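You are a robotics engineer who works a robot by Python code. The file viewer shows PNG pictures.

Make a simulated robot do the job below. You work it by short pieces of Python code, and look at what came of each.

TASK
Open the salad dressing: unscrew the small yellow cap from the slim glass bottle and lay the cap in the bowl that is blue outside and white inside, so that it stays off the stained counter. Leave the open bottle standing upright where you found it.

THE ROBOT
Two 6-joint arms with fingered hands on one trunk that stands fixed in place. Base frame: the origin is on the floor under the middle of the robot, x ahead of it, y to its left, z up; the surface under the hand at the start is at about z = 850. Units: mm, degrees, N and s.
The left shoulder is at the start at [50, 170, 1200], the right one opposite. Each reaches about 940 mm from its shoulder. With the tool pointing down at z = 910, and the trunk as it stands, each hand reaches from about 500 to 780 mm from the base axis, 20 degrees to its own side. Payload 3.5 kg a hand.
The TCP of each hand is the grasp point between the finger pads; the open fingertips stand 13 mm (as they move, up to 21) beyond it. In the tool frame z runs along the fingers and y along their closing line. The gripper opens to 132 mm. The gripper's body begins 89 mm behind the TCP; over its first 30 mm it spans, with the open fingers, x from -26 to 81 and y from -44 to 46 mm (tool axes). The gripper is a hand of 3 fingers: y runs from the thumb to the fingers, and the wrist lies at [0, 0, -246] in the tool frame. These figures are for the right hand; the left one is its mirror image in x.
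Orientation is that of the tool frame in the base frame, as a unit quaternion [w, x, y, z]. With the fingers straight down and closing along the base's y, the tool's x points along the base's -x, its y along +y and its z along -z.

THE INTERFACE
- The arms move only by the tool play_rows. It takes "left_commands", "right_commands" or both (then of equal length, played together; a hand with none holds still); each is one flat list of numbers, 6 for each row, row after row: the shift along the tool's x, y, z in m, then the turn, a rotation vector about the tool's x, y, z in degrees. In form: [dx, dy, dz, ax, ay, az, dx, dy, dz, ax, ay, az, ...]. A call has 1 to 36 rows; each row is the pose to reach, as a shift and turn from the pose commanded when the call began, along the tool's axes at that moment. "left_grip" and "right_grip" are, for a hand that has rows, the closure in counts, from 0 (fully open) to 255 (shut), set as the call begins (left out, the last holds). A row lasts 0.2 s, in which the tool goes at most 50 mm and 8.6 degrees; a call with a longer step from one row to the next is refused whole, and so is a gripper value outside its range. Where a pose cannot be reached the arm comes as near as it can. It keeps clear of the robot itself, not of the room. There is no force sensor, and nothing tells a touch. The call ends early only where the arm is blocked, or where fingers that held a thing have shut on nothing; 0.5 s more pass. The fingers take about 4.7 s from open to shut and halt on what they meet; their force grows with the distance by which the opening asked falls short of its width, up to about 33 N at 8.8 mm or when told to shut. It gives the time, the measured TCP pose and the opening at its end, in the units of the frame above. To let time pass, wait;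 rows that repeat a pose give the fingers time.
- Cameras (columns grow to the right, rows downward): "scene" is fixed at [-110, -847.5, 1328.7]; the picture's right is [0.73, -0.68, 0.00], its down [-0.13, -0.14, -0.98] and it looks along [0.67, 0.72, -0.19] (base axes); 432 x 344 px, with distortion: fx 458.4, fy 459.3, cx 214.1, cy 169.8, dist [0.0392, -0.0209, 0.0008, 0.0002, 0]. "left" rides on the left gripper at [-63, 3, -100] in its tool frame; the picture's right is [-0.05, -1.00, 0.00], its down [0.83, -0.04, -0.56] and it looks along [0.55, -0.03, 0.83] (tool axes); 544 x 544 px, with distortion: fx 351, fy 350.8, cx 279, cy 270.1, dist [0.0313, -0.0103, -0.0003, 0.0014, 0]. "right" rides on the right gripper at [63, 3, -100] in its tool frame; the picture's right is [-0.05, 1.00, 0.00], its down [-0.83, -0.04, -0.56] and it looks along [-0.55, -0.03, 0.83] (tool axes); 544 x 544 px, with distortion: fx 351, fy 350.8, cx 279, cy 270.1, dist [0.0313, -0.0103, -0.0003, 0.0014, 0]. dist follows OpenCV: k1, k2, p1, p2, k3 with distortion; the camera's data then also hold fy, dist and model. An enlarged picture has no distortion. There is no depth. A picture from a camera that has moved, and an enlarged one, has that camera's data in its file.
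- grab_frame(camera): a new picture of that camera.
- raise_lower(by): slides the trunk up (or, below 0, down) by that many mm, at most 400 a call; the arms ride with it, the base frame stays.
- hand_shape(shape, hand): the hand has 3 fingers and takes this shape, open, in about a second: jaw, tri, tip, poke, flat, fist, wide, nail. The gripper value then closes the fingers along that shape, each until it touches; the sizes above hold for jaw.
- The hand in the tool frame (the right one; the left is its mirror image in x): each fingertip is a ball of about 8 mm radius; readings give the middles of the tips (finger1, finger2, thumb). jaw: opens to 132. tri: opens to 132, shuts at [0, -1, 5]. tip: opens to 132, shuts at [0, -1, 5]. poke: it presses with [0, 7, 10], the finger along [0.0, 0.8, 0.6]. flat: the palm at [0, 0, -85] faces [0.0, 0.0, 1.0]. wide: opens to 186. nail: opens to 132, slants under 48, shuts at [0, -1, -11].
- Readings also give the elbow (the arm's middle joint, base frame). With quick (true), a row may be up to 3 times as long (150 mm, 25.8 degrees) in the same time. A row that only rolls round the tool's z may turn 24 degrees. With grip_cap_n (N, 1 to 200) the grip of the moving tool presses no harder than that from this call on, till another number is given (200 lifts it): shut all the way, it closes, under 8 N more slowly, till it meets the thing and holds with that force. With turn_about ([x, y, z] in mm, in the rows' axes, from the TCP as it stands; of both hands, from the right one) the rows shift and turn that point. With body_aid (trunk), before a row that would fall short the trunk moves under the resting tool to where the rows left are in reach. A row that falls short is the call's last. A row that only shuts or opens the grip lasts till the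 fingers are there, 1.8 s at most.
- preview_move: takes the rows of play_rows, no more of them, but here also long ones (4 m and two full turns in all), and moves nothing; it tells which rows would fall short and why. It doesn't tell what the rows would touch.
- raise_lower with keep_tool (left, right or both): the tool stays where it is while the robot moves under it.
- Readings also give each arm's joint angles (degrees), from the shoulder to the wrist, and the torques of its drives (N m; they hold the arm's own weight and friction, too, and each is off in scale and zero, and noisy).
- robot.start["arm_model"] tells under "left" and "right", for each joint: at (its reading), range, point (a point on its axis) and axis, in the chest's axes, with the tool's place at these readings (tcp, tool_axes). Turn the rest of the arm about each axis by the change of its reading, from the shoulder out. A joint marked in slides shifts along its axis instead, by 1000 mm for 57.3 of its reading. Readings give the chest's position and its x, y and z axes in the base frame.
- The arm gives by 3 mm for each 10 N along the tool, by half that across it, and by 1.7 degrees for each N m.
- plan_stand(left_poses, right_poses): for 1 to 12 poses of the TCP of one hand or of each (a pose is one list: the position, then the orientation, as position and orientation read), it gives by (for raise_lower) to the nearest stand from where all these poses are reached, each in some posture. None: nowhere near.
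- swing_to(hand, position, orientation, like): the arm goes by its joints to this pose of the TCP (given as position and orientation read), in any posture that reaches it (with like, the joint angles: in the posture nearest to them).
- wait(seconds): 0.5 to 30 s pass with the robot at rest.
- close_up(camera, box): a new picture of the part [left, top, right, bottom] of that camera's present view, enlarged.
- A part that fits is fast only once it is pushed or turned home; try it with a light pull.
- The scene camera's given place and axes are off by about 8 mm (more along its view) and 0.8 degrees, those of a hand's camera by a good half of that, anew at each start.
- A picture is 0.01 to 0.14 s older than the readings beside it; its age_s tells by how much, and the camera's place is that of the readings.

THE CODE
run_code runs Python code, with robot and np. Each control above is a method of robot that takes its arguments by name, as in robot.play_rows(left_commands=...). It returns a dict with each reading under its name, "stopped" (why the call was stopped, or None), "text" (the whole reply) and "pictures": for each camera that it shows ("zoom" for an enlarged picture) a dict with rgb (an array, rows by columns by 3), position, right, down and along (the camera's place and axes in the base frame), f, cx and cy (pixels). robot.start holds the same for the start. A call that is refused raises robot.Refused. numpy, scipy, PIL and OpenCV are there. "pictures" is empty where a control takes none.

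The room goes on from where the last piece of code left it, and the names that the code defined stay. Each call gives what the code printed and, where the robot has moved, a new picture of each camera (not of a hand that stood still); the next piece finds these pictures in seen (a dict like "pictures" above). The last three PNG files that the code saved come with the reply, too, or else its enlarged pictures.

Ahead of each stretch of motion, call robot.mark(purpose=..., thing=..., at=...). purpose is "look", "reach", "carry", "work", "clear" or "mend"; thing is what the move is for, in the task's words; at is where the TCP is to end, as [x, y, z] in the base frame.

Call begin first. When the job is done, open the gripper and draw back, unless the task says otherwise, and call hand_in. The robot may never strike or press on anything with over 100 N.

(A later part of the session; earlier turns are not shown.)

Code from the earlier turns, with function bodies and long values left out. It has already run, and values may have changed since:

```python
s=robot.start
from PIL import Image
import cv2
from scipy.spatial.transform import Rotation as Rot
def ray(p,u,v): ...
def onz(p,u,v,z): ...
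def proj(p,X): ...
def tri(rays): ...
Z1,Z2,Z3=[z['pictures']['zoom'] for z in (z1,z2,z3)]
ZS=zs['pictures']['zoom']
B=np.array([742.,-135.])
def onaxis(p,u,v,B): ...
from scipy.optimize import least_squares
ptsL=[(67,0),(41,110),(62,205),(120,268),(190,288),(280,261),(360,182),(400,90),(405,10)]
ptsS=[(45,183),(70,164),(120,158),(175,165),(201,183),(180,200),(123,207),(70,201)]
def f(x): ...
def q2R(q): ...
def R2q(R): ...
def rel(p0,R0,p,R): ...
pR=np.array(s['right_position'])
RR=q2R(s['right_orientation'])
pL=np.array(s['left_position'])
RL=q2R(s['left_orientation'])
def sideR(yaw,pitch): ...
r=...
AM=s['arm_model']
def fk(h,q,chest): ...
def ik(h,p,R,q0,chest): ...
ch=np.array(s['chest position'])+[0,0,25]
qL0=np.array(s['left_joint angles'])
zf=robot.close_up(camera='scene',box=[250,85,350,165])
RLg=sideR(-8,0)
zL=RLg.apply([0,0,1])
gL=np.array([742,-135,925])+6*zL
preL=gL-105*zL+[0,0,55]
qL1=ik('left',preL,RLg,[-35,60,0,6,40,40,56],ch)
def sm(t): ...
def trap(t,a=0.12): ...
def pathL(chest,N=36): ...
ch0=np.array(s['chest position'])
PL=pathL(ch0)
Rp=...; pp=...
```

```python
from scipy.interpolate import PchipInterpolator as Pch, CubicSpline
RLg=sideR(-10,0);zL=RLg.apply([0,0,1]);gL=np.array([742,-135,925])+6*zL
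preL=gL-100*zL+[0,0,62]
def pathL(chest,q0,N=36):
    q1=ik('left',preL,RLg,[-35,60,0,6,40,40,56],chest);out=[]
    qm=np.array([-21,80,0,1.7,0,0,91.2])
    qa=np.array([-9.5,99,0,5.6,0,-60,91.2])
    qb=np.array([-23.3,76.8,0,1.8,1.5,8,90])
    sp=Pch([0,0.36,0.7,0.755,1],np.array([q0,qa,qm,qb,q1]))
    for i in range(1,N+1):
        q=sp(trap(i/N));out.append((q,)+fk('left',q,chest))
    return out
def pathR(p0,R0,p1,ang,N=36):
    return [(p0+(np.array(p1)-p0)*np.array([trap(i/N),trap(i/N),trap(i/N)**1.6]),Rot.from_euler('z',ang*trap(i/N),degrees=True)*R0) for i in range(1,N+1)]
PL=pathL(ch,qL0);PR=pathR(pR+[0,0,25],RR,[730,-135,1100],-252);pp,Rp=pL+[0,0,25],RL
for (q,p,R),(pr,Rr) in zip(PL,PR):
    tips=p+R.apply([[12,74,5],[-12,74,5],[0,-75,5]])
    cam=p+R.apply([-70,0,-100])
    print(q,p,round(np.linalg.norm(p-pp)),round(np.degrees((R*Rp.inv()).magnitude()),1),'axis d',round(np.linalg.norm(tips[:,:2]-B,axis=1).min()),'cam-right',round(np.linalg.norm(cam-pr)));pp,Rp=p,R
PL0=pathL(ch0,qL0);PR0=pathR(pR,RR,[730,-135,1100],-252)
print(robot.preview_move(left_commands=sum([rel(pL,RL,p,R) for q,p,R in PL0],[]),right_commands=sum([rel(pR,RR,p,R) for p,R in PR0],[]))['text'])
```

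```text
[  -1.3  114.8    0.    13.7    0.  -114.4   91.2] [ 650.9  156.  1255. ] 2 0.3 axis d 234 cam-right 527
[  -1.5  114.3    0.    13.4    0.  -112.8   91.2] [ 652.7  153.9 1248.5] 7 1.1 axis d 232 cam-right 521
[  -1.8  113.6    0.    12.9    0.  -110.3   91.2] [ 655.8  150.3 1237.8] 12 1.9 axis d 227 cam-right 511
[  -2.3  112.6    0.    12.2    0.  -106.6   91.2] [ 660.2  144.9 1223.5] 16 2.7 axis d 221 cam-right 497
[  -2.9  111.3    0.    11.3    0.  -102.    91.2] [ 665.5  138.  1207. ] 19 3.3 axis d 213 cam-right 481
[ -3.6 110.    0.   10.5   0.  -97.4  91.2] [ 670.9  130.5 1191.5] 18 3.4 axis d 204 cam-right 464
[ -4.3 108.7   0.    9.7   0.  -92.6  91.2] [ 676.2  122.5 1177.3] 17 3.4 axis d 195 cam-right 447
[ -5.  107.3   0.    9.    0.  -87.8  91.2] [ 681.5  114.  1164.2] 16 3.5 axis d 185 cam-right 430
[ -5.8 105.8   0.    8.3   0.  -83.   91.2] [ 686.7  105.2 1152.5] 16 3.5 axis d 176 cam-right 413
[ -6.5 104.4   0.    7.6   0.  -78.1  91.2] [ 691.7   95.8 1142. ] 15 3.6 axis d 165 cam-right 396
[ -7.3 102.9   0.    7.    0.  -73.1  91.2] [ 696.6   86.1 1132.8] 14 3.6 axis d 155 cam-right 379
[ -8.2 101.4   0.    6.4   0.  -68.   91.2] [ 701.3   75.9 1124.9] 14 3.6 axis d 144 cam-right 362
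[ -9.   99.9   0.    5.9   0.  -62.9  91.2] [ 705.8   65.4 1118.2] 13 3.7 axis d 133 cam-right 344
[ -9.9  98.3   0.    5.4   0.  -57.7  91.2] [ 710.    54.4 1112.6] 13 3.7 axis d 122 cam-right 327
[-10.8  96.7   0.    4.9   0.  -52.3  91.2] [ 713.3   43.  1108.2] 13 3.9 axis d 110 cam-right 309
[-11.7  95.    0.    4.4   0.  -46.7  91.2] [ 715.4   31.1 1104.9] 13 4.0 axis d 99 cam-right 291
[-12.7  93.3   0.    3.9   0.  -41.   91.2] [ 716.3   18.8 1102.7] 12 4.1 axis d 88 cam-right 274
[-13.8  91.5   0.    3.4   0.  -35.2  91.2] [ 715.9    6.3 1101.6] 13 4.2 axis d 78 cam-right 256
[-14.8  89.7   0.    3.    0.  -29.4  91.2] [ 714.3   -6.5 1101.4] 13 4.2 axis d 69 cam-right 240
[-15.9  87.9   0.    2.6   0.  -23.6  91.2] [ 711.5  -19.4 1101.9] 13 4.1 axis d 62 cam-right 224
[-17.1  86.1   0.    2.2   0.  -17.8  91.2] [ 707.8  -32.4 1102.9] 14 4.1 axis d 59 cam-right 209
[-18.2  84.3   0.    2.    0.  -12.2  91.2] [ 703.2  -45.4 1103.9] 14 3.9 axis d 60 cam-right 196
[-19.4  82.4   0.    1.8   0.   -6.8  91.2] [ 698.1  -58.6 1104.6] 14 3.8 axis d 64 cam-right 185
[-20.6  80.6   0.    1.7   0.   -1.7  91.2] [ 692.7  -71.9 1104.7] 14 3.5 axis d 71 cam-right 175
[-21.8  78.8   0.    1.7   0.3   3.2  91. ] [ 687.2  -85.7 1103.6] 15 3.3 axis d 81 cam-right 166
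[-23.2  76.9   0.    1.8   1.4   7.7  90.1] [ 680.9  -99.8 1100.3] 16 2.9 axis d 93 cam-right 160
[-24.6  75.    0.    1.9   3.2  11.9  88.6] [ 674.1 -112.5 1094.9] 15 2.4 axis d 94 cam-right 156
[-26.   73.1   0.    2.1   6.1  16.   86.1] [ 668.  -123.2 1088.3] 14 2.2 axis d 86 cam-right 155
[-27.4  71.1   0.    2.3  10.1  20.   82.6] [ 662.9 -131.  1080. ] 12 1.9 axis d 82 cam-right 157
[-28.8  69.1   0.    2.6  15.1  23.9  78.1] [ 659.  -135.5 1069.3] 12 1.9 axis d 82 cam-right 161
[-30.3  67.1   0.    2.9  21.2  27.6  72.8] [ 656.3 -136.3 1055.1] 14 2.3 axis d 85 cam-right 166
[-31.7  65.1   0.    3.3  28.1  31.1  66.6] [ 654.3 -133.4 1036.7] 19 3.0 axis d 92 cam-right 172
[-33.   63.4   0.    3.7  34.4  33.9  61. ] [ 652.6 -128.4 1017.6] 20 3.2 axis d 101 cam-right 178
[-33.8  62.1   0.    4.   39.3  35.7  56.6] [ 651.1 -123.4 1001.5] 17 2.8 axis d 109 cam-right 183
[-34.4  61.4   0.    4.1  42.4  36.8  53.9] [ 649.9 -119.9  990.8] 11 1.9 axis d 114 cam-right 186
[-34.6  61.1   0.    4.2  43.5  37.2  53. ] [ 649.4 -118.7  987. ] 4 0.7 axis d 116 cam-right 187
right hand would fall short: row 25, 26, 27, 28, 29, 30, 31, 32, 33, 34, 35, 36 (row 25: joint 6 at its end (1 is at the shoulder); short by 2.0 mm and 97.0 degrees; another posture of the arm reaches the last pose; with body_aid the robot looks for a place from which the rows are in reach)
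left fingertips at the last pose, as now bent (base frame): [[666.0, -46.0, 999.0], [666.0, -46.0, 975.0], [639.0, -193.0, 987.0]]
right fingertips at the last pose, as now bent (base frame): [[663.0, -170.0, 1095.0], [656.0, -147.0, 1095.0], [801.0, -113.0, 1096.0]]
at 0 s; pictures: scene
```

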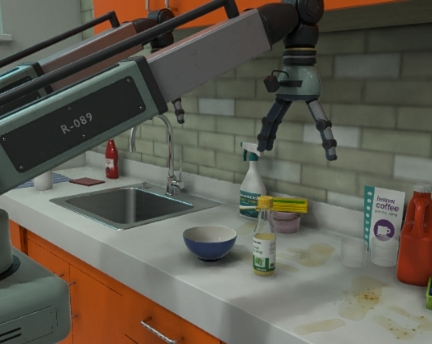

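```python
def cloud(h,p,R,gap):
    sx=1 if h=='right' else -1;y=gap/2+8;pts=[]
    for x,sg in ((12,1),(-12,1),(0,-1)):
        for yy,z in ((y,5),(y,-20),(y+5,-45),(45,-65)): pts.append([x,sg*yy,z,11])
    pts+=[[0,0,-115,46],[0,0,-160,38],[0,0,-200,38],[0,0,-246,48],[sx*65,3,-108,22]]
    pts=np.array(pts,float);return p+R.apply(pts[:,:3]),pts[:,3]
def cdist(a,b): return (np.linalg.norm(a[0][:,None]-b[0][None],axis=2)-a[1][:,None]-b[1][None]).min()
zz=np.arange(860,1045,10.);bott=(np.c_[np.full_like(zz,B[0]),np.full_like(zz,B[1]),zz],np.interp(zz,[954,1010],[29,19]))
aa=np.radians(np.arange(0,360,5));bowl=(np.c_[709+73*np.cos(aa),40+73*np.sin(aa),np.full_like(aa,918)],np.full_like(aa,3))
def pathL(chest,q0,N=36):
    q1=ik('left',preL,RLg,[-35,60,0,6,40,40,56],chest);out=[]
    qa=np.array([-10,96.5,0,5.6,0,-60,91.2])
    qm=np.array([-22.5,75,0,2.0,0,0,91.2])
    qb=np.array([-24.7,71.8,0,2.2,1.5,8,90])
    sp=Pch([0,0.36,0.7,0.755,1],np.array([q0,qa,qm,qb,q1]))
    for i in range(1,N+1):
        q=sp(trap(i/N));out.append((q,)+fk('left',q,chest))
    return out
def rowsR(p0,R0,p1,ang,N=36):
    P=[];rows=[]
    for i in range(1,N+1):
        t=trap(i/N);p=p0+(np.array(p1)-p0)*np.array([t,t**1.3,t**2.5])
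        P.append((p,R0*Rot.from_euler('z',ang*t,degrees=True)));rows+=list(R0.inv().apply(p-p0)/1000)+[0,0,ang*t]
    return P,rows
preR=[728,-137,1110]
PL=pathL(ch,qL0);PR,_=rowsR(pR+[0,0,25],RR,preR,252)
for (q,p,R),(pr,Rr) in zip(PL,PR):
    a=cloud('left',p,R,96);b=cloud('right',pr,Rr,64)
    print(p,pr,'hands',round(cdist(a,b)),'bottle',round(cdist(a,bott)),round(cdist(b,bott)),'bowl',round(cdist(a,bowl)))
PL0=pathL(ch0,qL0);_,rr=rowsR(pR,RR,preR,252)
print(robot.preview_move(left_commands=sum([rel(pL,RL,p,R) for q,p,R in PL0],[]),right_commands=rr)['text'])
```

```text
[ 650.9  156.  1254.8] [ 579.3 -336.5 1230.5] hands 369 bottle 298 258 bowl 318
[ 652.7  153.8 1247.4] [ 581.  -335.8 1230.5] hands 366 bottle 291 256 bowl 311
[ 655.6  150.1 1235.3] [ 583.7 -334.2 1230.5] hands 362 bottle 280 253 bowl 298
[ 659.7  144.5 1219.1] [ 587.5 -331.6 1230.4] hands 353 bottle 265 249 bowl 282
[ 664.6  137.2 1200.3] [ 592.2 -327.9 1230.2] hands 342 bottle 248 244 bowl 264
[ 669.5  129.4 1182.3] [ 596.9 -323.8 1229.9] hands 333 bottle 230 240 bowl 246
[ 674.3  121.  1165.6] [ 601.6 -319.2 1229.4] hands 322 bottle 214 236 bowl 231
[ 678.9  112.1 1150.1] [ 606.3 -314.4 1228.7] hands 312 bottle 198 230 bowl 217
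[ 683.4  102.8 1135.8] [ 611.  -309.4 1227.9] hands 299 bottle 183 224 bowl 200
[ 687.7   93.  1122.7] [ 615.7 -304.1 1226.8] hands 281 bottle 168 219 bowl 185
[ 691.9   82.7 1110.9] [ 620.4 -298.6 1225.5] hands 265 bottle 153 214 bowl 170
[ 695.9   72.  1100.3] [ 625.1 -292.9 1224. ] hands 254 bottle 139 210 bowl 158
[ 699.8   60.9 1090.8] [ 629.9 -287.1 1222.2] hands 245 bottle 125 206 bowl 147
[ 703.4   49.4 1082.4] [ 634.6 -281.1 1220.2] hands 241 bottle 112 202 bowl 139
[ 706.1   37.1 1074.8] [ 639.3 -274.9 1217.9] hands 239 bottle 98 199 bowl 132
[ 707.5   24.1 1068.1] [ 644.  -268.6 1215.3] hands 234 bottle 85 195 bowl 127
[ 707.7   10.7 1062.5] [ 648.7 -262.1 1212.4] hands 215 bottle 72 192 bowl 125
[ 706.6   -3.1 1057.9] [ 653.4 -255.5 1209.2] hands 195 bottle 60 188 bowl 125
[ 704.2  -17.  1054.2] [ 658.1 -248.8 1205.7] hands 176 bottle 50 184 bowl 125
[ 700.7  -31.  1051.4] [ 662.8 -242.  1201.8] hands 158 bottle 43 173 bowl 117
[ 696.1  -44.9 1049.3] [ 667.5 -235.  1197.6] hands 143 bottle 39 161 bowl 110
[ 690.8  -58.7 1047.6] [ 672.2 -228.  1193.1] hands 131 bottle 39 150 bowl 105
[ 684.9  -72.2 1046.1] [ 676.9 -220.8 1188.2] hands 123 bottle 43 138 bowl 101
[ 678.9  -85.6 1044.5] [ 681.7 -213.5 1182.9] hands 117 bottle 50 127 bowl 98
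[ 673.   -98.9 1041.9] [ 686.4 -206.1 1177.3] hands 113 bottle 58 116 bowl 97
[ 667.7 -112.2 1038.7] [ 691.1 -198.7 1171.3] hands 114 bottle 55 106 bowl 97
[ 662.4 -124.1 1036.5] [ 695.8 -191.1 1164.9] hands 113 bottle 48 96 bowl 99
[ 657.5 -133.5 1034.1] [ 700.5 -183.4 1158.1] hands 104 bottle 44 86 bowl 102
[ 653.6 -139.9 1031.2] [ 705.2 -175.7 1150.9] hands 98 bottle 44 77 bowl 101
[ 650.9 -142.7 1027.2] [ 709.9 -167.9 1143.3] hands 95 bottle 46 68 bowl 99
[ 649.6 -141.6 1021.3] [ 714.6 -159.9 1135.2] hands 95 bottle 49 60 bowl 94
[ 649.2 -136.7 1012.9] [ 719.3 -152.  1126.8] hands 97 bottle 53 53 bowl 86
[ 649.4 -130.1 1003.4] [ 723.1 -145.5 1119.7] hands 100 bottle 58 47 bowl 75
[ 649.5 -124.1  994.9] [ 725.8 -140.8 1114.4] hands 103 bottle 63 43 bowl 65
[ 649.5 -120.1  989.1] [ 727.5 -137.9 1111.1] hands 106 bottle 66 41 bowl 58
[ 649.4 -118.7  987. ] [ 728. -137. 1110.] hands 107 bottle 67 40 bowl 56
every row is in reach
left fingertips at the last pose, as now bent (base frame): [[666.0, -46.0, 999.0], [666.0, -46.0, 975.0], [639.0, -193.0, 987.0]]
right fingertips at the last pose, as now bent (base frame): [[661.0, -172.0, 1105.0], [654.0, -149.0, 1105.0], [799.0, -115.0, 1106.0]]
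at 0 s; pictures: scene
```

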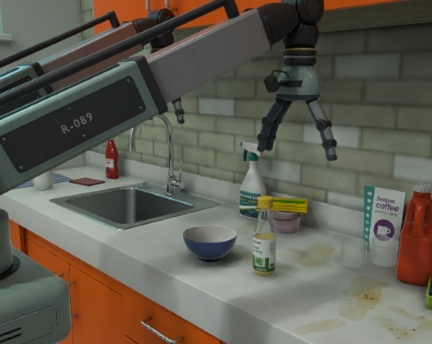

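```python
def show(r):
    for k in ('stopped','clock','left_position','left_orientation','left_finger_gap','left_fingertips','left_joint angles','left_joint torques','right_position','right_orientation','right_finger_gap','right_fingertips','right_joint angles','right_joint torques','chest position'):
        print(k,r.get(k))
robot.mark(purpose='reach',thing='salad dressing bottle and its yellow cap',at=[float(v) for v in preL])
r=robot.raise_lower(by=25);show(r)
ch=np.array(r['chest position'])
pL=np.array(r['left_position']);RL=q2R(r['left_orientation']);pR=np.array(r['right_position']);RR=q2R(r['right_orientation'])
PL=pathL(ch,np.array(r['left_joint angles']));PR,rr=rowsR(pR,RR,preR,252)
ll=sum([rel(pL,RL,p,R) for q,p,R in PL],[])
pv=robot.preview_move(left_commands=ll,right_commands=rr)['text'];print(pv)
if 'every row is in reach' in pv:
    r=robot.play_rows(left_commands=ll,right_commands=rr,left_grip=70,right_grip=125);print(r['text'])
```

```text
stopped None
clock 1.2
left_position [649.4, 156.6, 1256.3]
left_orientation [0.001, 0.0, 1.0, 0.0]
left_finger_gap 131.9
left_fingertips [[-11.8, 73.8, 4.9], [11.6, 74.0, 5.1], [0.3, -75.7, 3.7]]
left_joint angles [-1.2, 115.1, 0.0, 13.8, 0.0, -115.1, 91.2]
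left_joint torques [-0.18, 14.08, -0.02, 9.75, 0.03, 0.03, -0.06]
right_position [578.6, -337.5, 1229.9]
right_orientation [0.0, 0.0, 1.0, 0.0]
right_finger_gap 132.0
right_fingertips [[12.1, 74.4, 4.7], [-12.7, 73.9, 4.6], [1.1, -75.1, 4.1]]
right_joint angles [17.6, 114.7, 0.0, 10.9, 0.0, -114.7, -107.6]
right_joint torques [0.06, 12.54, -1.42, 10.89, 0.16, -0.09, -0.08]
chest position [-0.0, 0.1, 1222.2]
every row is in reach
left fingertips at the last pose, as now bent (base frame): [[666.0, -46.0, 1000.0], [666.0, -46.0, 976.0], [639.0, -193.0, 988.0]]
right fingertips at the last pose, as now bent (base frame): [[661.0, -171.0, 1106.0], [654.0, -148.0, 1106.0], [799.0, -114.0, 1107.0]]
clock: 9.4
left_position: [648.7, -119.4, 987.7]
left_orientation: [0.704, 0.061, 0.705, -0.061]
left_finger_gap: 95.2
left_shape: jaw
left_fingertips: [[-11.4, 56.2, 4.8], [12.4, 56.3, 5.5], [0.2, -57.0, 3.4]]
left_joint angles: [-34.6, 61.6, 0.0, 4.1, 44.1, 36.7, 52.3]
left_joint torques: [0.07, 10.41, -0.04, -11.29, -0.36, 0.83, -0.02]
left_elbow: [333.0, -26.0, 1036.0]
right_position: [728.6, -137.5, 1110.8]
right_orientation: [0.002, 0.808, -0.589, -0.002]
right_finger_gap: 66.4
right_shape: jaw
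right_fingertips: [[11.9, 41.0, 5.0], [-12.1, 41.2, 4.6], [-0.8, -41.7, 4.0]]
right_joint angles: [-2.8, 101.2, 0.0, 15.6, -0.1, -101.5, 164.9]
right_joint torques: [0.28, 15.51, -1.42, 5.86, 0.13, -0.14, -0.13]
right_elbow: [633.1, -142.1, 1340.4]
left joints allow a turn about the tool's z of: [220.0, -120.0]
right joints allow a turn about the tool's z of: [0.0, -330.0]
trunk travel left (down, up): [-710.0, 0.0]
chest position: [-0.0, 0.1, 1222.2]
chest axes: [[1.0, 0.0, -0.0002], [0.0, 1.0, 0.0003], [0.0002, -0.0003, 1.0]]
at 9 s; pictures: scene, right, left
```

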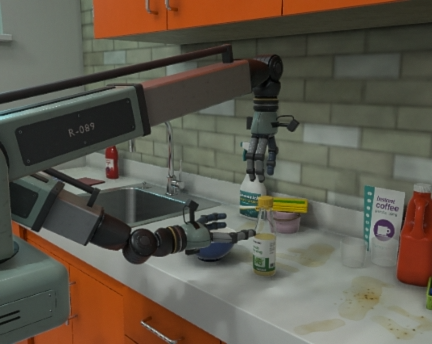

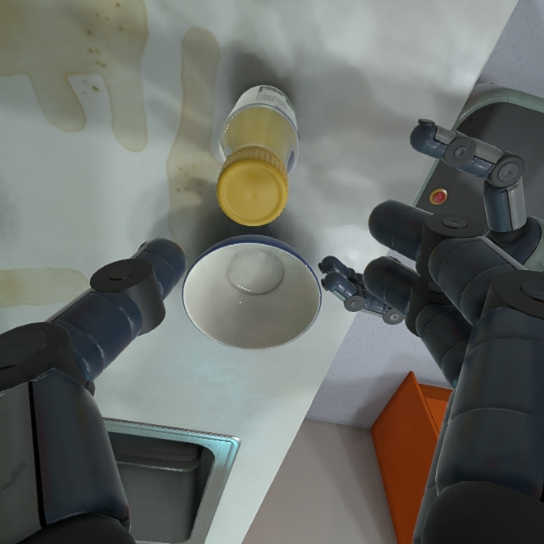

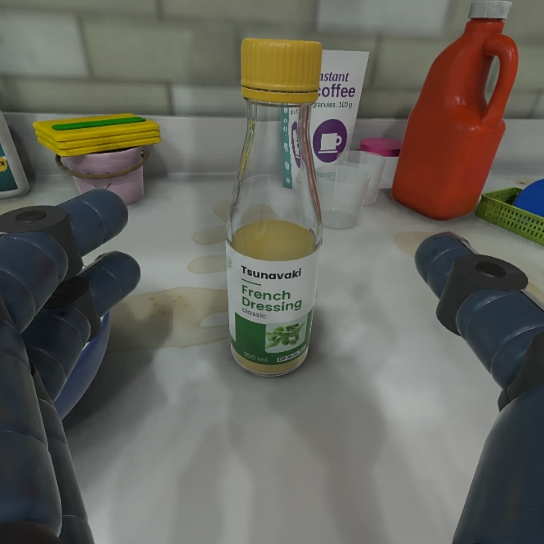

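```python
S1=dict(seen);r1=r
def pose(r,h): return np.array(r[h+'_position']),q2R(r[h+'_orientation'])
def tipsw(r,h):
    p,R=pose(r,h);return p+R.apply(r[h+'_fingertips'])
def overlay(P,r,circles=(),sc=2,name='a.png'):
    im=cv2.resize(P['rgb'],None,fx=sc,fy=sc,interpolation=cv2.INTER_CUBIC).copy()
    def poly(X,c):
        if ((X-P['position'])@P['along']).min()<10: return
        uv=(proj(P,X)+.5)*sc-.5;cv2.polylines(im,[np.round(uv*16).astype(np.int32)],True,c,1,cv2.LINE_AA,4)
    a=np.radians(np.arange(0,360,6))
    for h in ('left','right'):
        for t,rad in zip(tipsw(r,h),(8,8,9)):
            d=t-P['position'];d/=np.linalg.norm(d);u=np.cross(d,[0.3,0.2,1]);u/=np.linalg.norm(u);v=np.cross(d,u)
            poly(t+rad*(np.outer(np.cos(a),u)+np.outer(np.sin(a),v)),(0,255,0))
    for x,y,z,rad in circles: poly(np.c_[x+rad*np.cos(a),y+rad*np.sin(a),np.full_like(a,z)],(255,0,0))
    Image.fromarray(im).save(name)
C=[(742,-135,1048,18),(742,-135,1029,18),(742,-135,947,29),(742,-135,853,29),(709,40,920,74)]
overlay(S1['right'],r,C,2,'a.png');overlay(S1['left'],r,C,2,'b.png');overlay(S1['scene'],r,C,3,'c.png')
print(tri([ray(S1['right'],252,192),ray(S1['left'],282,42)]))
```

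```text
(array([ 739.9, -132.8, 1044.9]), [np.float64(0.441488044518353), np.float64(0.4414880445183725)])
at 9 s; pictures: a.png, b.png, c.png
```

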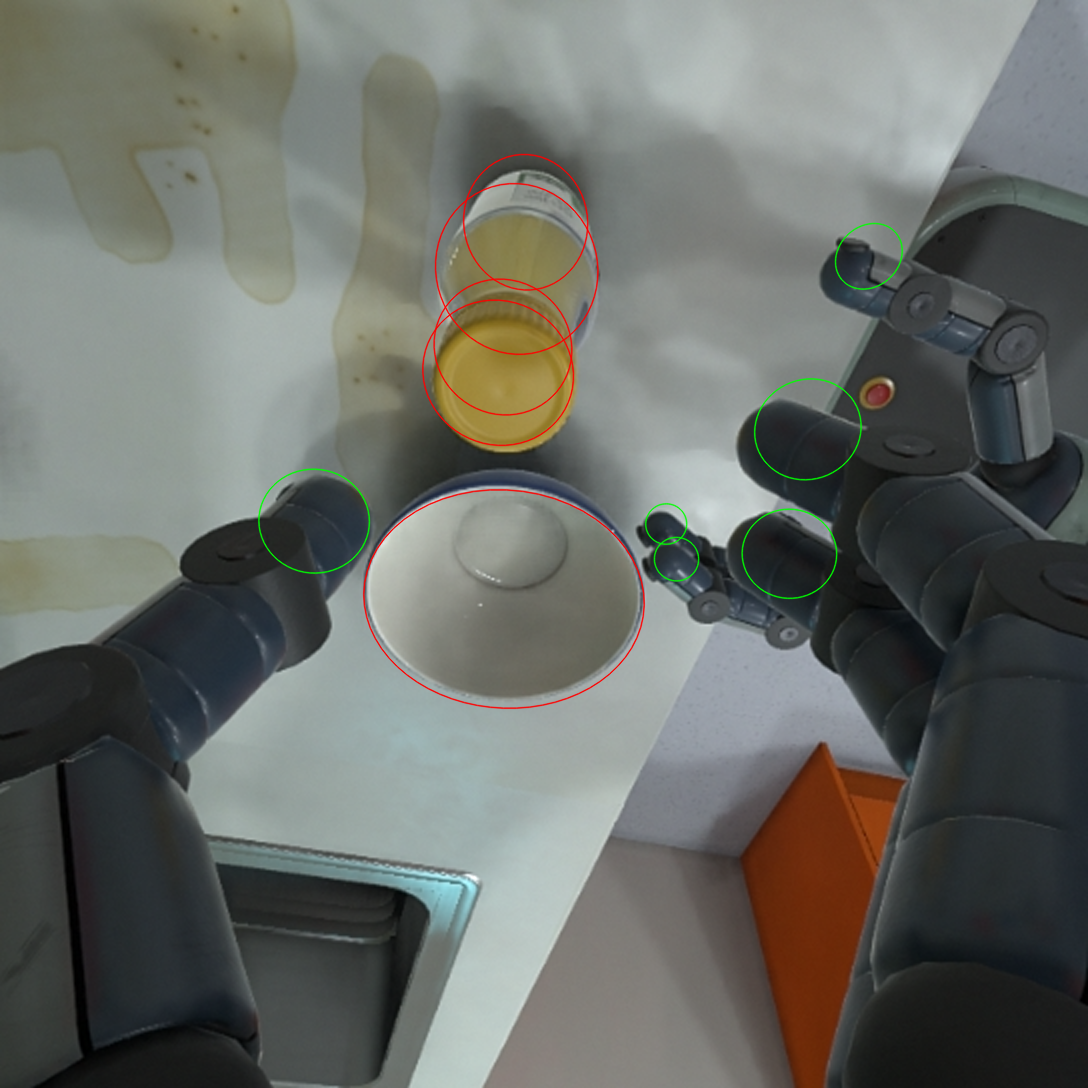

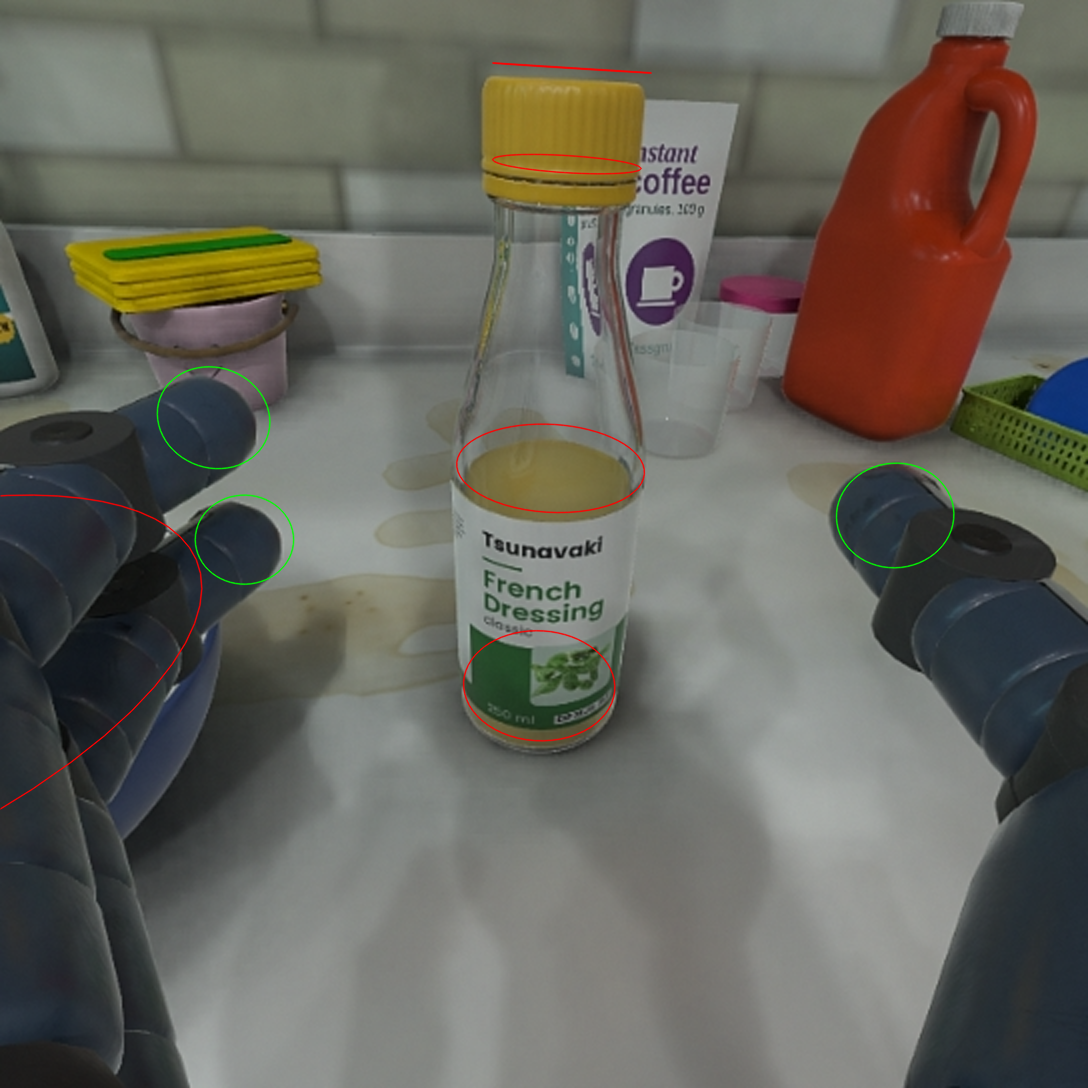

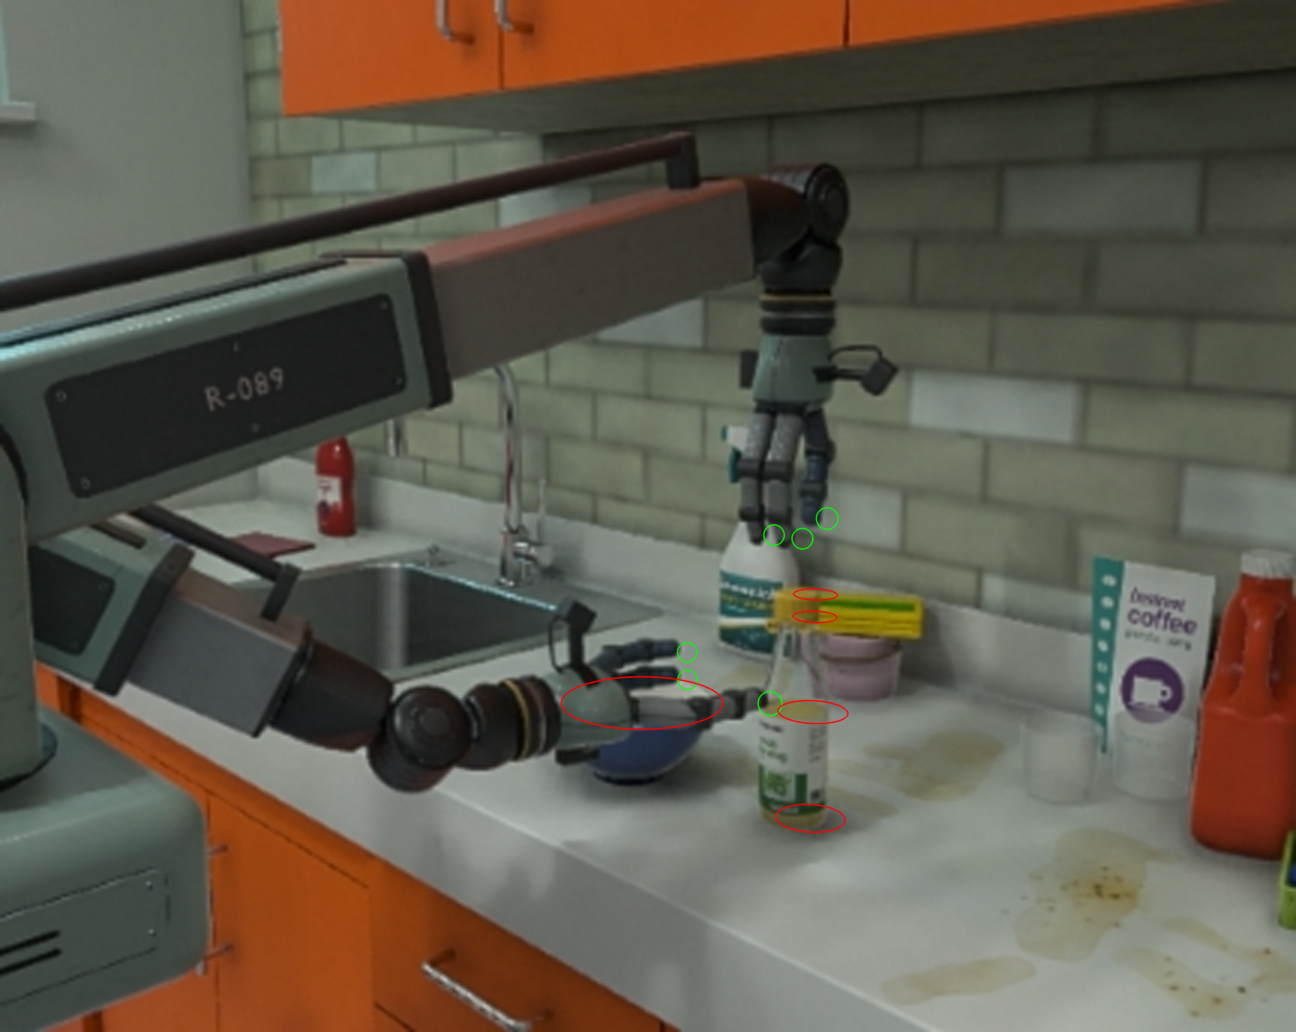

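```python
def adj(P,x):
    Q=dict(P);M=np.stack([P['right'],P['down'],P['along']],1);M2=M@Rot.from_rotvec(x[3:6],degrees=True).as_matrix()
    Q['position']=P['position']+M@x[:3];Q['right'],Q['down'],Q['along']=M2.T;return Q
tR=tipsw(r1,'right');tL=tipsw(r1,'left');tR0=tipsw(s,'right')
h2=lambda u,v:((u+.5)/2-.5,(v+.5)/2-.5)
h3=lambda u,v:((u+.5)/3-.5,(v+.5)/3-.5)
ZF=zf['pictures']['zoom']
def res(x):
    cr,cl,cs=x[0:6],x[6:12],x[12:18];bx,by,zt,rc,rb,wx,wy,wz,wr=x[18:27];b=np.array([bx,by])
    R_=adj(S1['right'],cr);L_=adj(S1['left'],cl);Zs=adj(ZS,cs);Zf=adj(ZF,cs);e=[]
    for X,uv in ((tR[2],(317,526)),(tR[0],(790,450)),(tR[1],(775,556)),(tL[2],(852,280)),(tL[1],(662,531)),(tL[0],(672,560))): e+=list((proj(R_,X)[0]-h2(*uv))/2)
    for X,uv in ((tL[0],(200,426)),(tL[1],(234,546)),(tL[2],(888,517))): e+=list((proj(L_,X)[0]-h2(*uv))/2)
    for X,uv in ((tR0[0],(148,812)),(tR0[1],(253,800)),(tR0[2],(1043,912))): e+=list((proj(Zf,X)[0]-h3(*uv))/2)
    def lat(P,uv,rad):
        o,d=ray(P,*uv);n=np.array([d[1],-d[0]])/np.linalg.norm(d[:2]);return (abs((o[:2]-b)@n)-rad)/0.5
    def circ(P,uv,c,z,rad,sg=0.5): return (np.linalg.norm(onz(P,*uv,z)[:2]-c)-rad)/sg
    for uv in ((482,110),(644,115)): e.append(lat(L_,h2(*uv),rc))
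    for uv in ((451,500),(641,510),(460,680),(620,690)): e.append(lat(L_,h2(*uv),rb))
    for uv in ((564,125),(727,128)): e.append(lat(Zs,h3(*uv),rc))
    for uv in ((505,505),(762,515),(503,880),(752,890)): e.append(lat(Zs,h3(*uv),rb))
    for uv in ((433,385),(574,385),(505,452)): e.append(circ(R_,h2(*uv),b,zt-1.5,rc))
    e+=list((proj(R_,[bx,by,zt])[0]-h2(504,385))/1.5)
    e.append((proj(L_,[bx,by,zt])[0][1]-h2(563,79)[1])/1.5)
    e.append((proj(Zs,[bx,by,zt])[0][1]-h3(646,84)[1])/1.5)
    w=np.array([wx,wy])
    for uv in ((365,590),(500,485),(644,590),(510,699)): e.append(circ(R_,h2(*uv),w,wz,wr,1.5))
    for uv in ptsL: e.append(circ(adj(Z3,cl),uv,w,wz,wr,2))
    for uv in ptsS: e.append(circ(adj(Z1,cs),uv,w,wz,wr,3))
    for uv in ((95,185),(120,122),(165,103),(215,114)): e.append(circ(adj(Z2,cr),uv,b,x[27]+3,rb,2))
    for uv in ((487,68),(530,114),(508,8)): e.append(circ(adj(Z3,cl),uv,b,x[27]+3,rb,2))
    e.append(circ(L_,h2(540,754),b,x[27]+3,rb,1.5));e.append(circ(Zs,h3(628,946),b,x[27]+1,rb-1.5,2))
    e+=list(cr/[2.6,2.6,2.6,.3,.3,.3])+list(cl/[2.6,2.6,2.6,.3,.3,.3])+list(cs/[5,5,10,.5,.5,.5])
    return e
o=least_squares(res,np.r_[np.zeros(18),740,-133,1045,18,29,709,40,920,74,850]);X=o.x
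print(X[:6],X[6:12],X[12:18],X[18:]);print(np.round(o.fun,1));print(np.sqrt(np.diag(np.linalg.inv(o.jac.T@o.jac)))[18:])
CAL=dict(right=X[:6],left=X[6:12],scene=X[12:18])
```

```text
[ 1.2 -1.3 -5.3  0.1  0.1 -0.2] [ 1.4 -0.7  2.   0.1 -0.2  0.5] [-7.4 -1.3 -4.5 -0.2  0.9 -0.1] [ 739.7 -134.9 1045.8   18.3   29.4  708.9   36.   917.    74.   849. ]
[ 0.3  0.9 -0.7 -1.4 -0.9  1.5  1.  -2.3 -0.5 -0.5 -0.6  0.9  0.3 -0.2  0.2  0.4  1.   0.1 -0.5 -0.4 -0.2 -1.  -1.   0.6  0.4  0.6  0.5  0.2  0.1
  1.6  0.3 -0.1  1.  -1.1 -1.9 -0.2 -0.4 -1.6  0.7  0.1  0.9  0.  -0.1  0.1 -0.3  1.  -1.1  0.7  0.5  0.  -0.3 -0.  -0.1 -0.2  0.1  0.2  0.3  0.4
 -0.3 -0.5  0.3  0.  -1.  -0.2 -0.5  0.1 -0.4 -0.5  0.5  0.3 -0.   0.  -0.   0.4 -0.5 -2.1  0.4  0.2 -0.6  0.5 -0.3  0.8  0.4 -0.5  1.6 -1.5 -0.3
 -0.5 -0.4  1.9 -0.2]
[0.5 0.4 0.6 0.2 0.2 1.  1.  1.2 0.5 1.3]
at 9 s; pictures: none, as the robot has not moved
```

```python
B=X[18:20].copy();ZT=X[20]
cmd={'left':(np.array(PL[-1][1])+[-0.3,-0.3,0.4],PL[-1][2]),'right':(np.array(PR[-1][0])+[0.3,-0.1,0.6],PR[-1][1])}
gL=np.r_[B,925]+6*zL
p0,R0=cmd['left'];N=9;path=[]
for i in range(1,N+1):
    t=sm(i/N);path.append(p0+(gL-p0)*np.array([t**1.15,t**1.15,1-(1-t)**1.5]))
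print([ (round(cdist(cloud('left',p,RLg,96),bowl)),round(cdist(cloud('left',p,RLg,96),bott))) for p in path])
robot.mark(purpose='reach',thing='salad dressing bottle',at=[float(v) for v in gL])
r=robot.play_rows(left_commands=sum([rel(p0,R0,p,RLg) for p in path],[]));cmd['left']=(gL,RLg)
print(r['stopped'],r['left_position'],gL)
if r['stopped'] is None and np.linalg.norm(np.array(r['left_position'])-gL)<3:
    r=robot.play_rows(left_commands=[0]*6,left_grip=255)
print(r['text'])
zs2=robot.close_up(camera='scene',box=[228,190,304,284])
```

```text
[(54, 65), (47, 59), (38, 48), (31, 37), (24, 27), (19, 19), (19, 16), (21, 16), (22, 16)]
None [745.0, -135.8, 924.6] [ 745.6 -136.   925. ]
clock: 14.4
left_position: [746.3, -135.6, 925.0]
left_orientation: [0.703, 0.062, 0.706, -0.063]
left_finger_gap: 47.1
left_shape: jaw
left_fingertips: [[-11.5, 25.5, 5.1], [11.4, 27.2, 4.3], [0.0, -37.0, 3.2]]
left_joint angles: [-30.1, 60.5, 0.0, 10.4, 36.9, 35.0, 58.7]
left_joint torques: [0.03, 11.73, -0.03, -12.35, -0.11, 0.74, -0.14]
left_elbow: [427.5, -47.6, 976.0]
right_position: [728.3, -138.1, 1111.1]
right_orientation: [0.002, 0.808, -0.589, -0.002]
right_finger_gap: 66.4
right_shape: jaw
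right_fingertips: [[11.9, 41.0, 5.0], [-12.1, 41.2, 4.6], [-0.8, -41.7, 4.0]]
right_joint angles: [-2.8, 101.3, 0.0, 15.6, -0.1, -101.5, 164.9]
right_joint torques: [0.1, 15.14, -1.37, 5.48, 0.12, -0.03, -0.08]
right_elbow: [633.4, -140.2, 1337.6]
left joints allow a turn about the tool's z of: [230.0, -110.0]
trunk travel left (down, up): [-710.0, 0.0]
chest position: [0.1, -0.0, 1222.3]
chest axes: [[1.0, -0.0001, -0.0003], [0.0001, 1.0, 0.0003], [0.0003, -0.0003, 1.0]]
at 14 s; pictures: scene, left, 066_zoom.png
```

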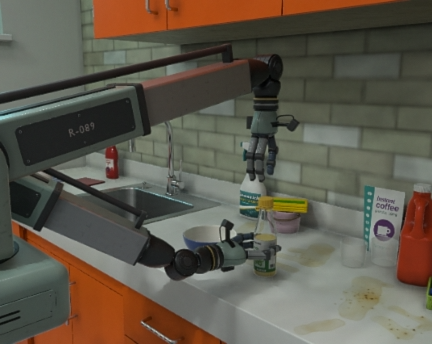

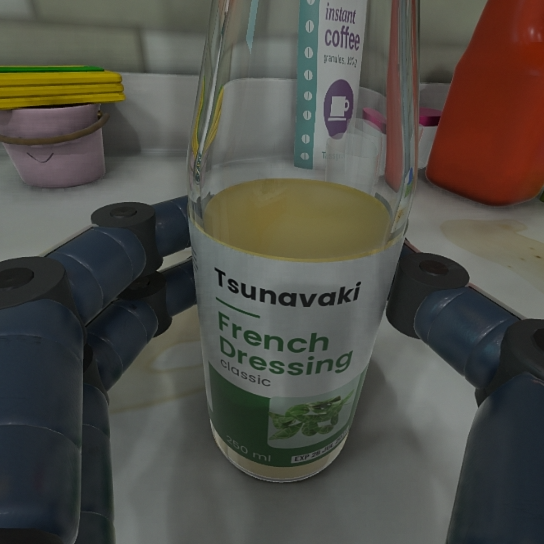

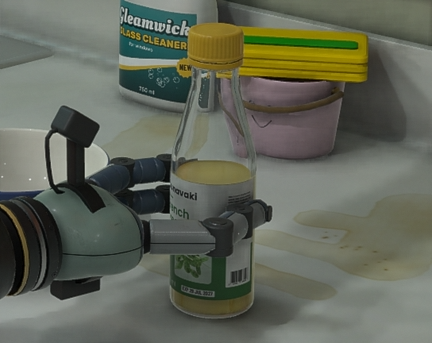

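```python
g=robot.grab_frame(camera='right');GR=adj(g['pictures']['right'],CAL['right']);GL=adj(seen['left'],CAL['left'])
print(g['text'])
def capcircle(P,z):
    hsv=cv2.cvtColor(P['rgb'],cv2.COLOR_RGB2HSV);m=((hsv[...,0]>15)&(hsv[...,0]<32)&(hsv[...,1]>140)).astype(np.uint8)
    return m
C=[(B[0],B[1],ZT-1,18.3),(B[0],B[1],946,29.4),(B[0],B[1],852,29.4)]
overlay(GR,r,C,2,'a.png');overlay(GL,r,C,2,'b.png')
overlay(adj(zs2['pictures']['zoom'],CAL['scene']),r,C,3,'c.png')
```

```text
taken
at 14 s; pictures: a.png, b.png, c.png
```

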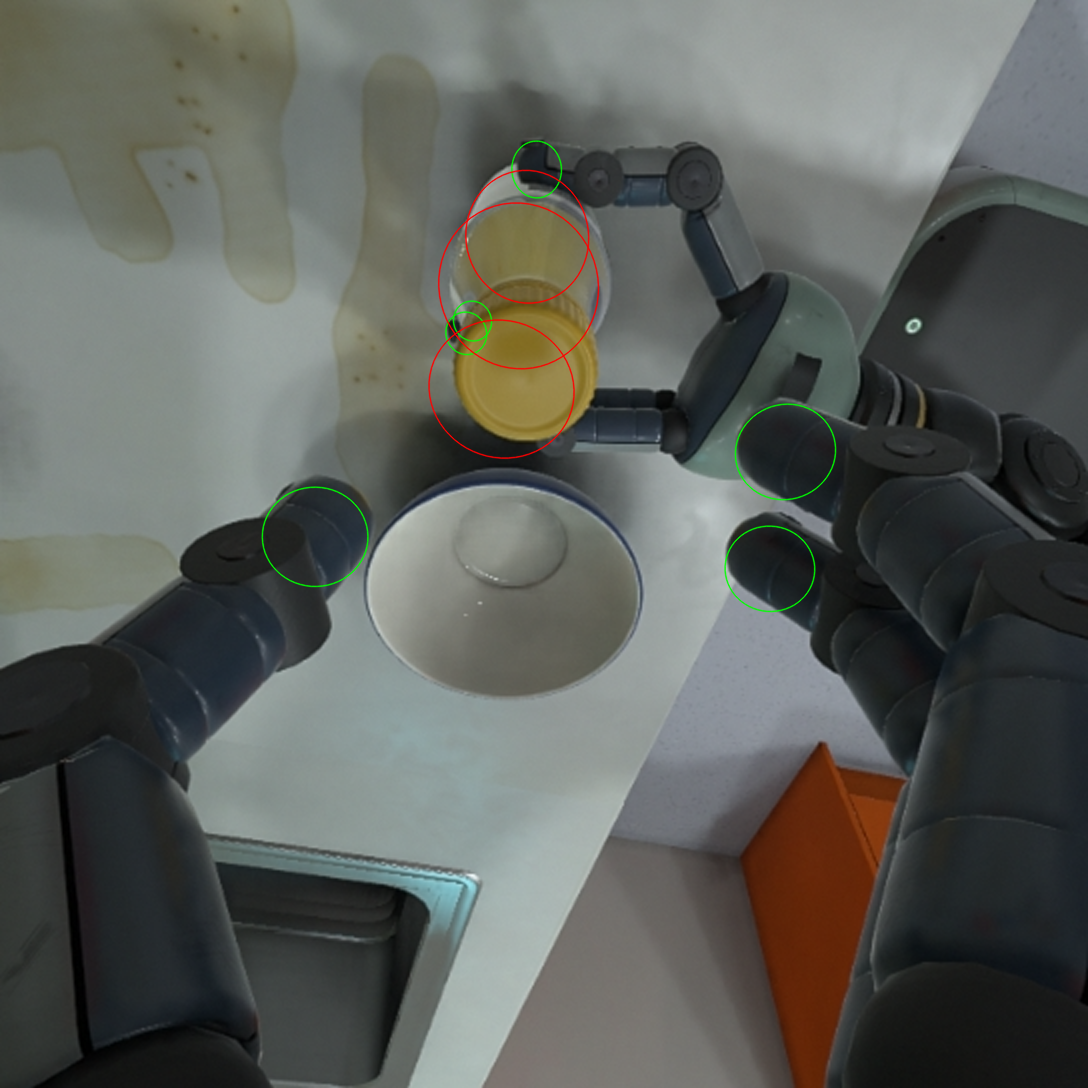

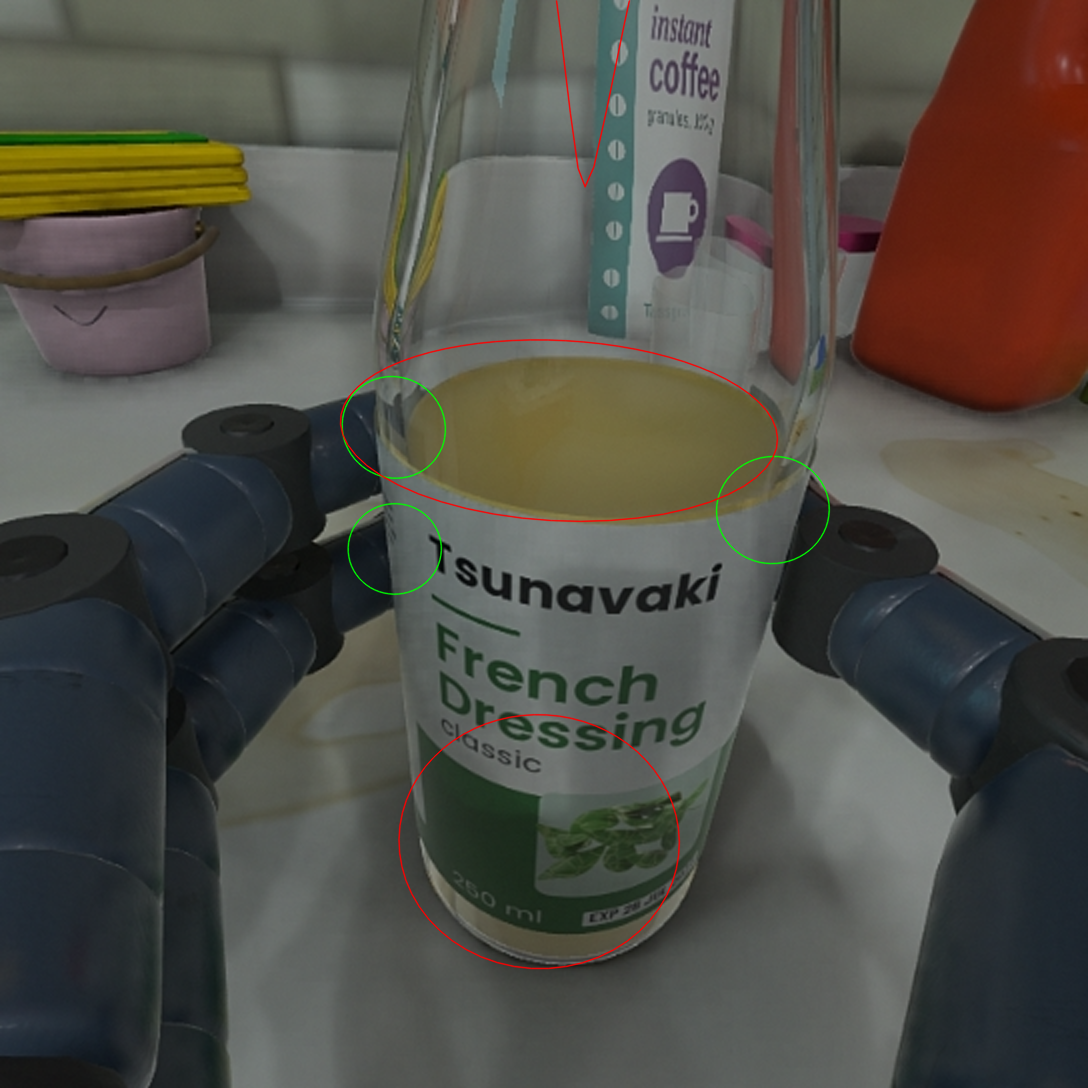

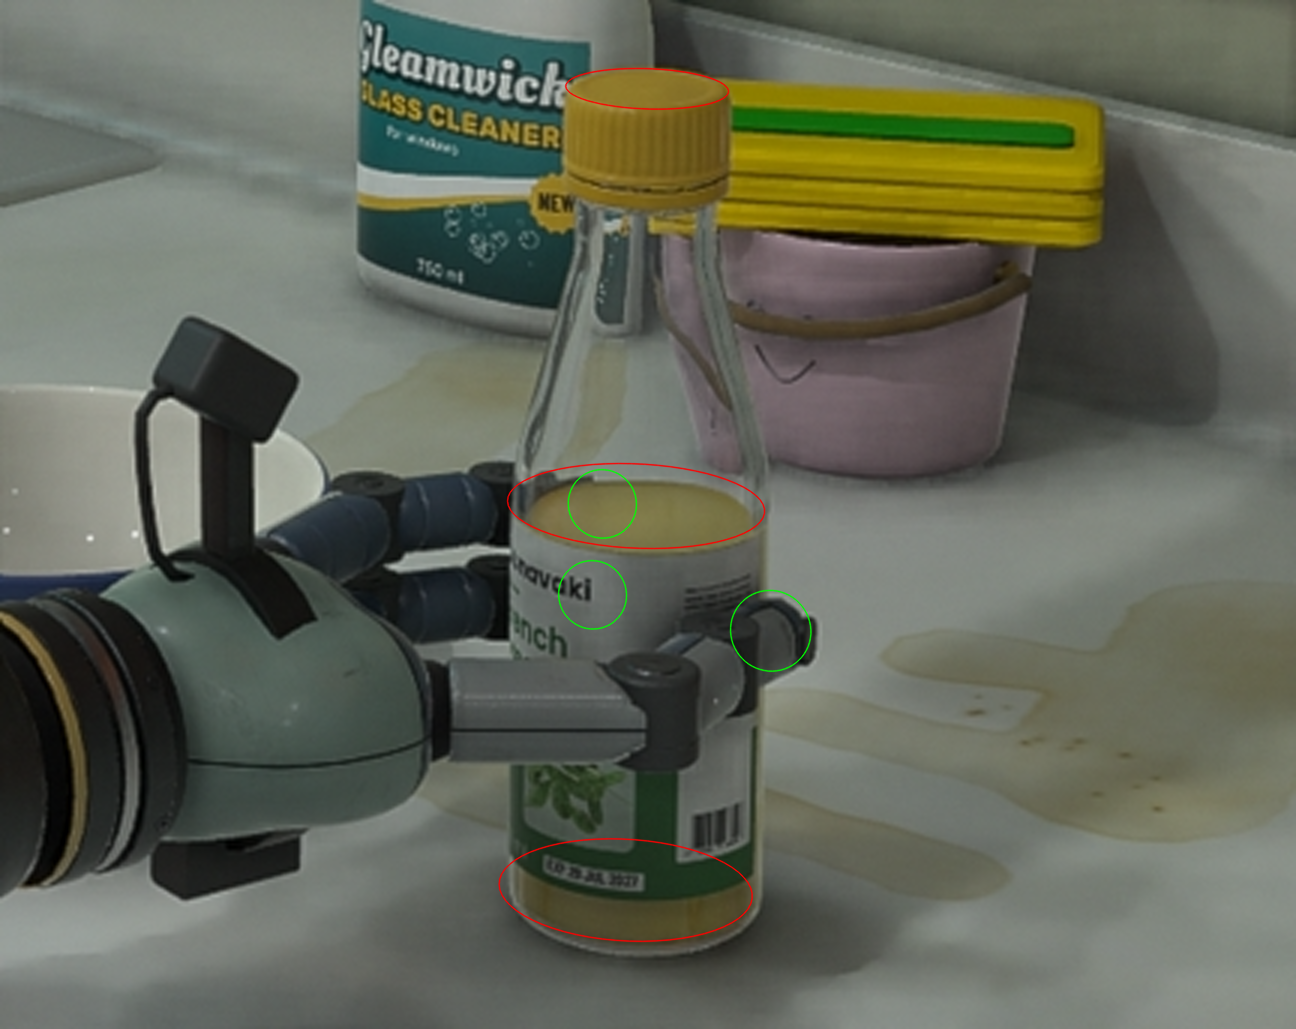

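```python
R1=adj(S1['right'],CAL['right'])
dc=onz(R1,*h2(526,373),ZT)-onz(R1,*h2(504,385),ZT);Cc=B+dc[:2];print(Cc,onz(GR,*h2(526,373),ZT))
p0,R0=cmd['right'];gR=np.r_[Cc,1039.0];N=6
path=[p0+(gR-p0)*np.array([sm(i/N*1.5),sm(i/N*1.5),sm(i/N)]) for i in range(1,N+1)]
robot.mark(purpose='reach',thing='yellow cap',at=[float(v) for v in gR])
r=robot.play_rows(right_commands=sum([rel(p0,R0,p,R0) for p in path],[]),right_grip=145);cmd['right']=(gR,R0)
print(r['stopped'],r['right_position'],r['right_finger_gap'],r['right_joint torques'])
if r['stopped'] is None and np.linalg.norm(np.array(r['right_position'])-gR)<2.5:
    r=robot.play_rows(right_commands=[0]*6,right_grip=255)
print(r['text'])
zs3=robot.close_up(camera='scene',box=[228,165,304,225])
```

```text
[ 735.2 -139.4] [ 735.  -141.9 1045.8]
None [734.9, -139.6, 1040.0] 55.8 [-0.05, 14.63, -1.44, 2.62, 0.1, 0.06, -0.07]
clock: 17.7
left_position: [744.7, -136.2, 925.0]
left_orientation: [0.704, 0.061, 0.705, -0.061]
left_finger_gap: 47.1
left_shape: jaw
left_fingertips: [[-11.5, 25.5, 5.1], [11.7, 25.9, 4.9], [0.0, -37.0, 3.2]]
left_joint angles: [-30.2, 60.5, 0.0, 10.3, 36.8, 35.1, 58.7]
left_joint torques: [1.07, 11.11, -0.12, -10.33, -0.03, 0.66, -0.04]
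left_elbow: [427.5, -47.6, 976.0]
right_position: [735.1, -139.1, 1039.0]
right_orientation: [0.002, 0.809, -0.588, -0.002]
right_finger_gap: 28.6
right_shape: jaw
right_fingertips: [[12.5, 22.1, 5.4], [-12.1, 22.1, 5.4], [-0.1, -21.8, 4.4]]
right_joint angles: [-2.7, 95.3, 0.0, 15.5, -0.1, -95.6, 164.6]
right_joint torques: [0.41, 15.85, -1.38, 2.52, 0.03, -0.26, -0.08]
right_elbow: [637.0, -143.5, 1276.8]
right joints allow a turn about the tool's z of: [0.0, -330.0]
trunk travel left (down, up): [-710.0, 0.0]
chest position: [0.1, -0.0, 1222.2]
chest axes: [[1.0, 0.0, -0.0003], [0.0, 1.0, 0.0003], [0.0003, -0.0003, 1.0]]
at 18 s; pictures: scene, right, left, 071_zoom.png
```

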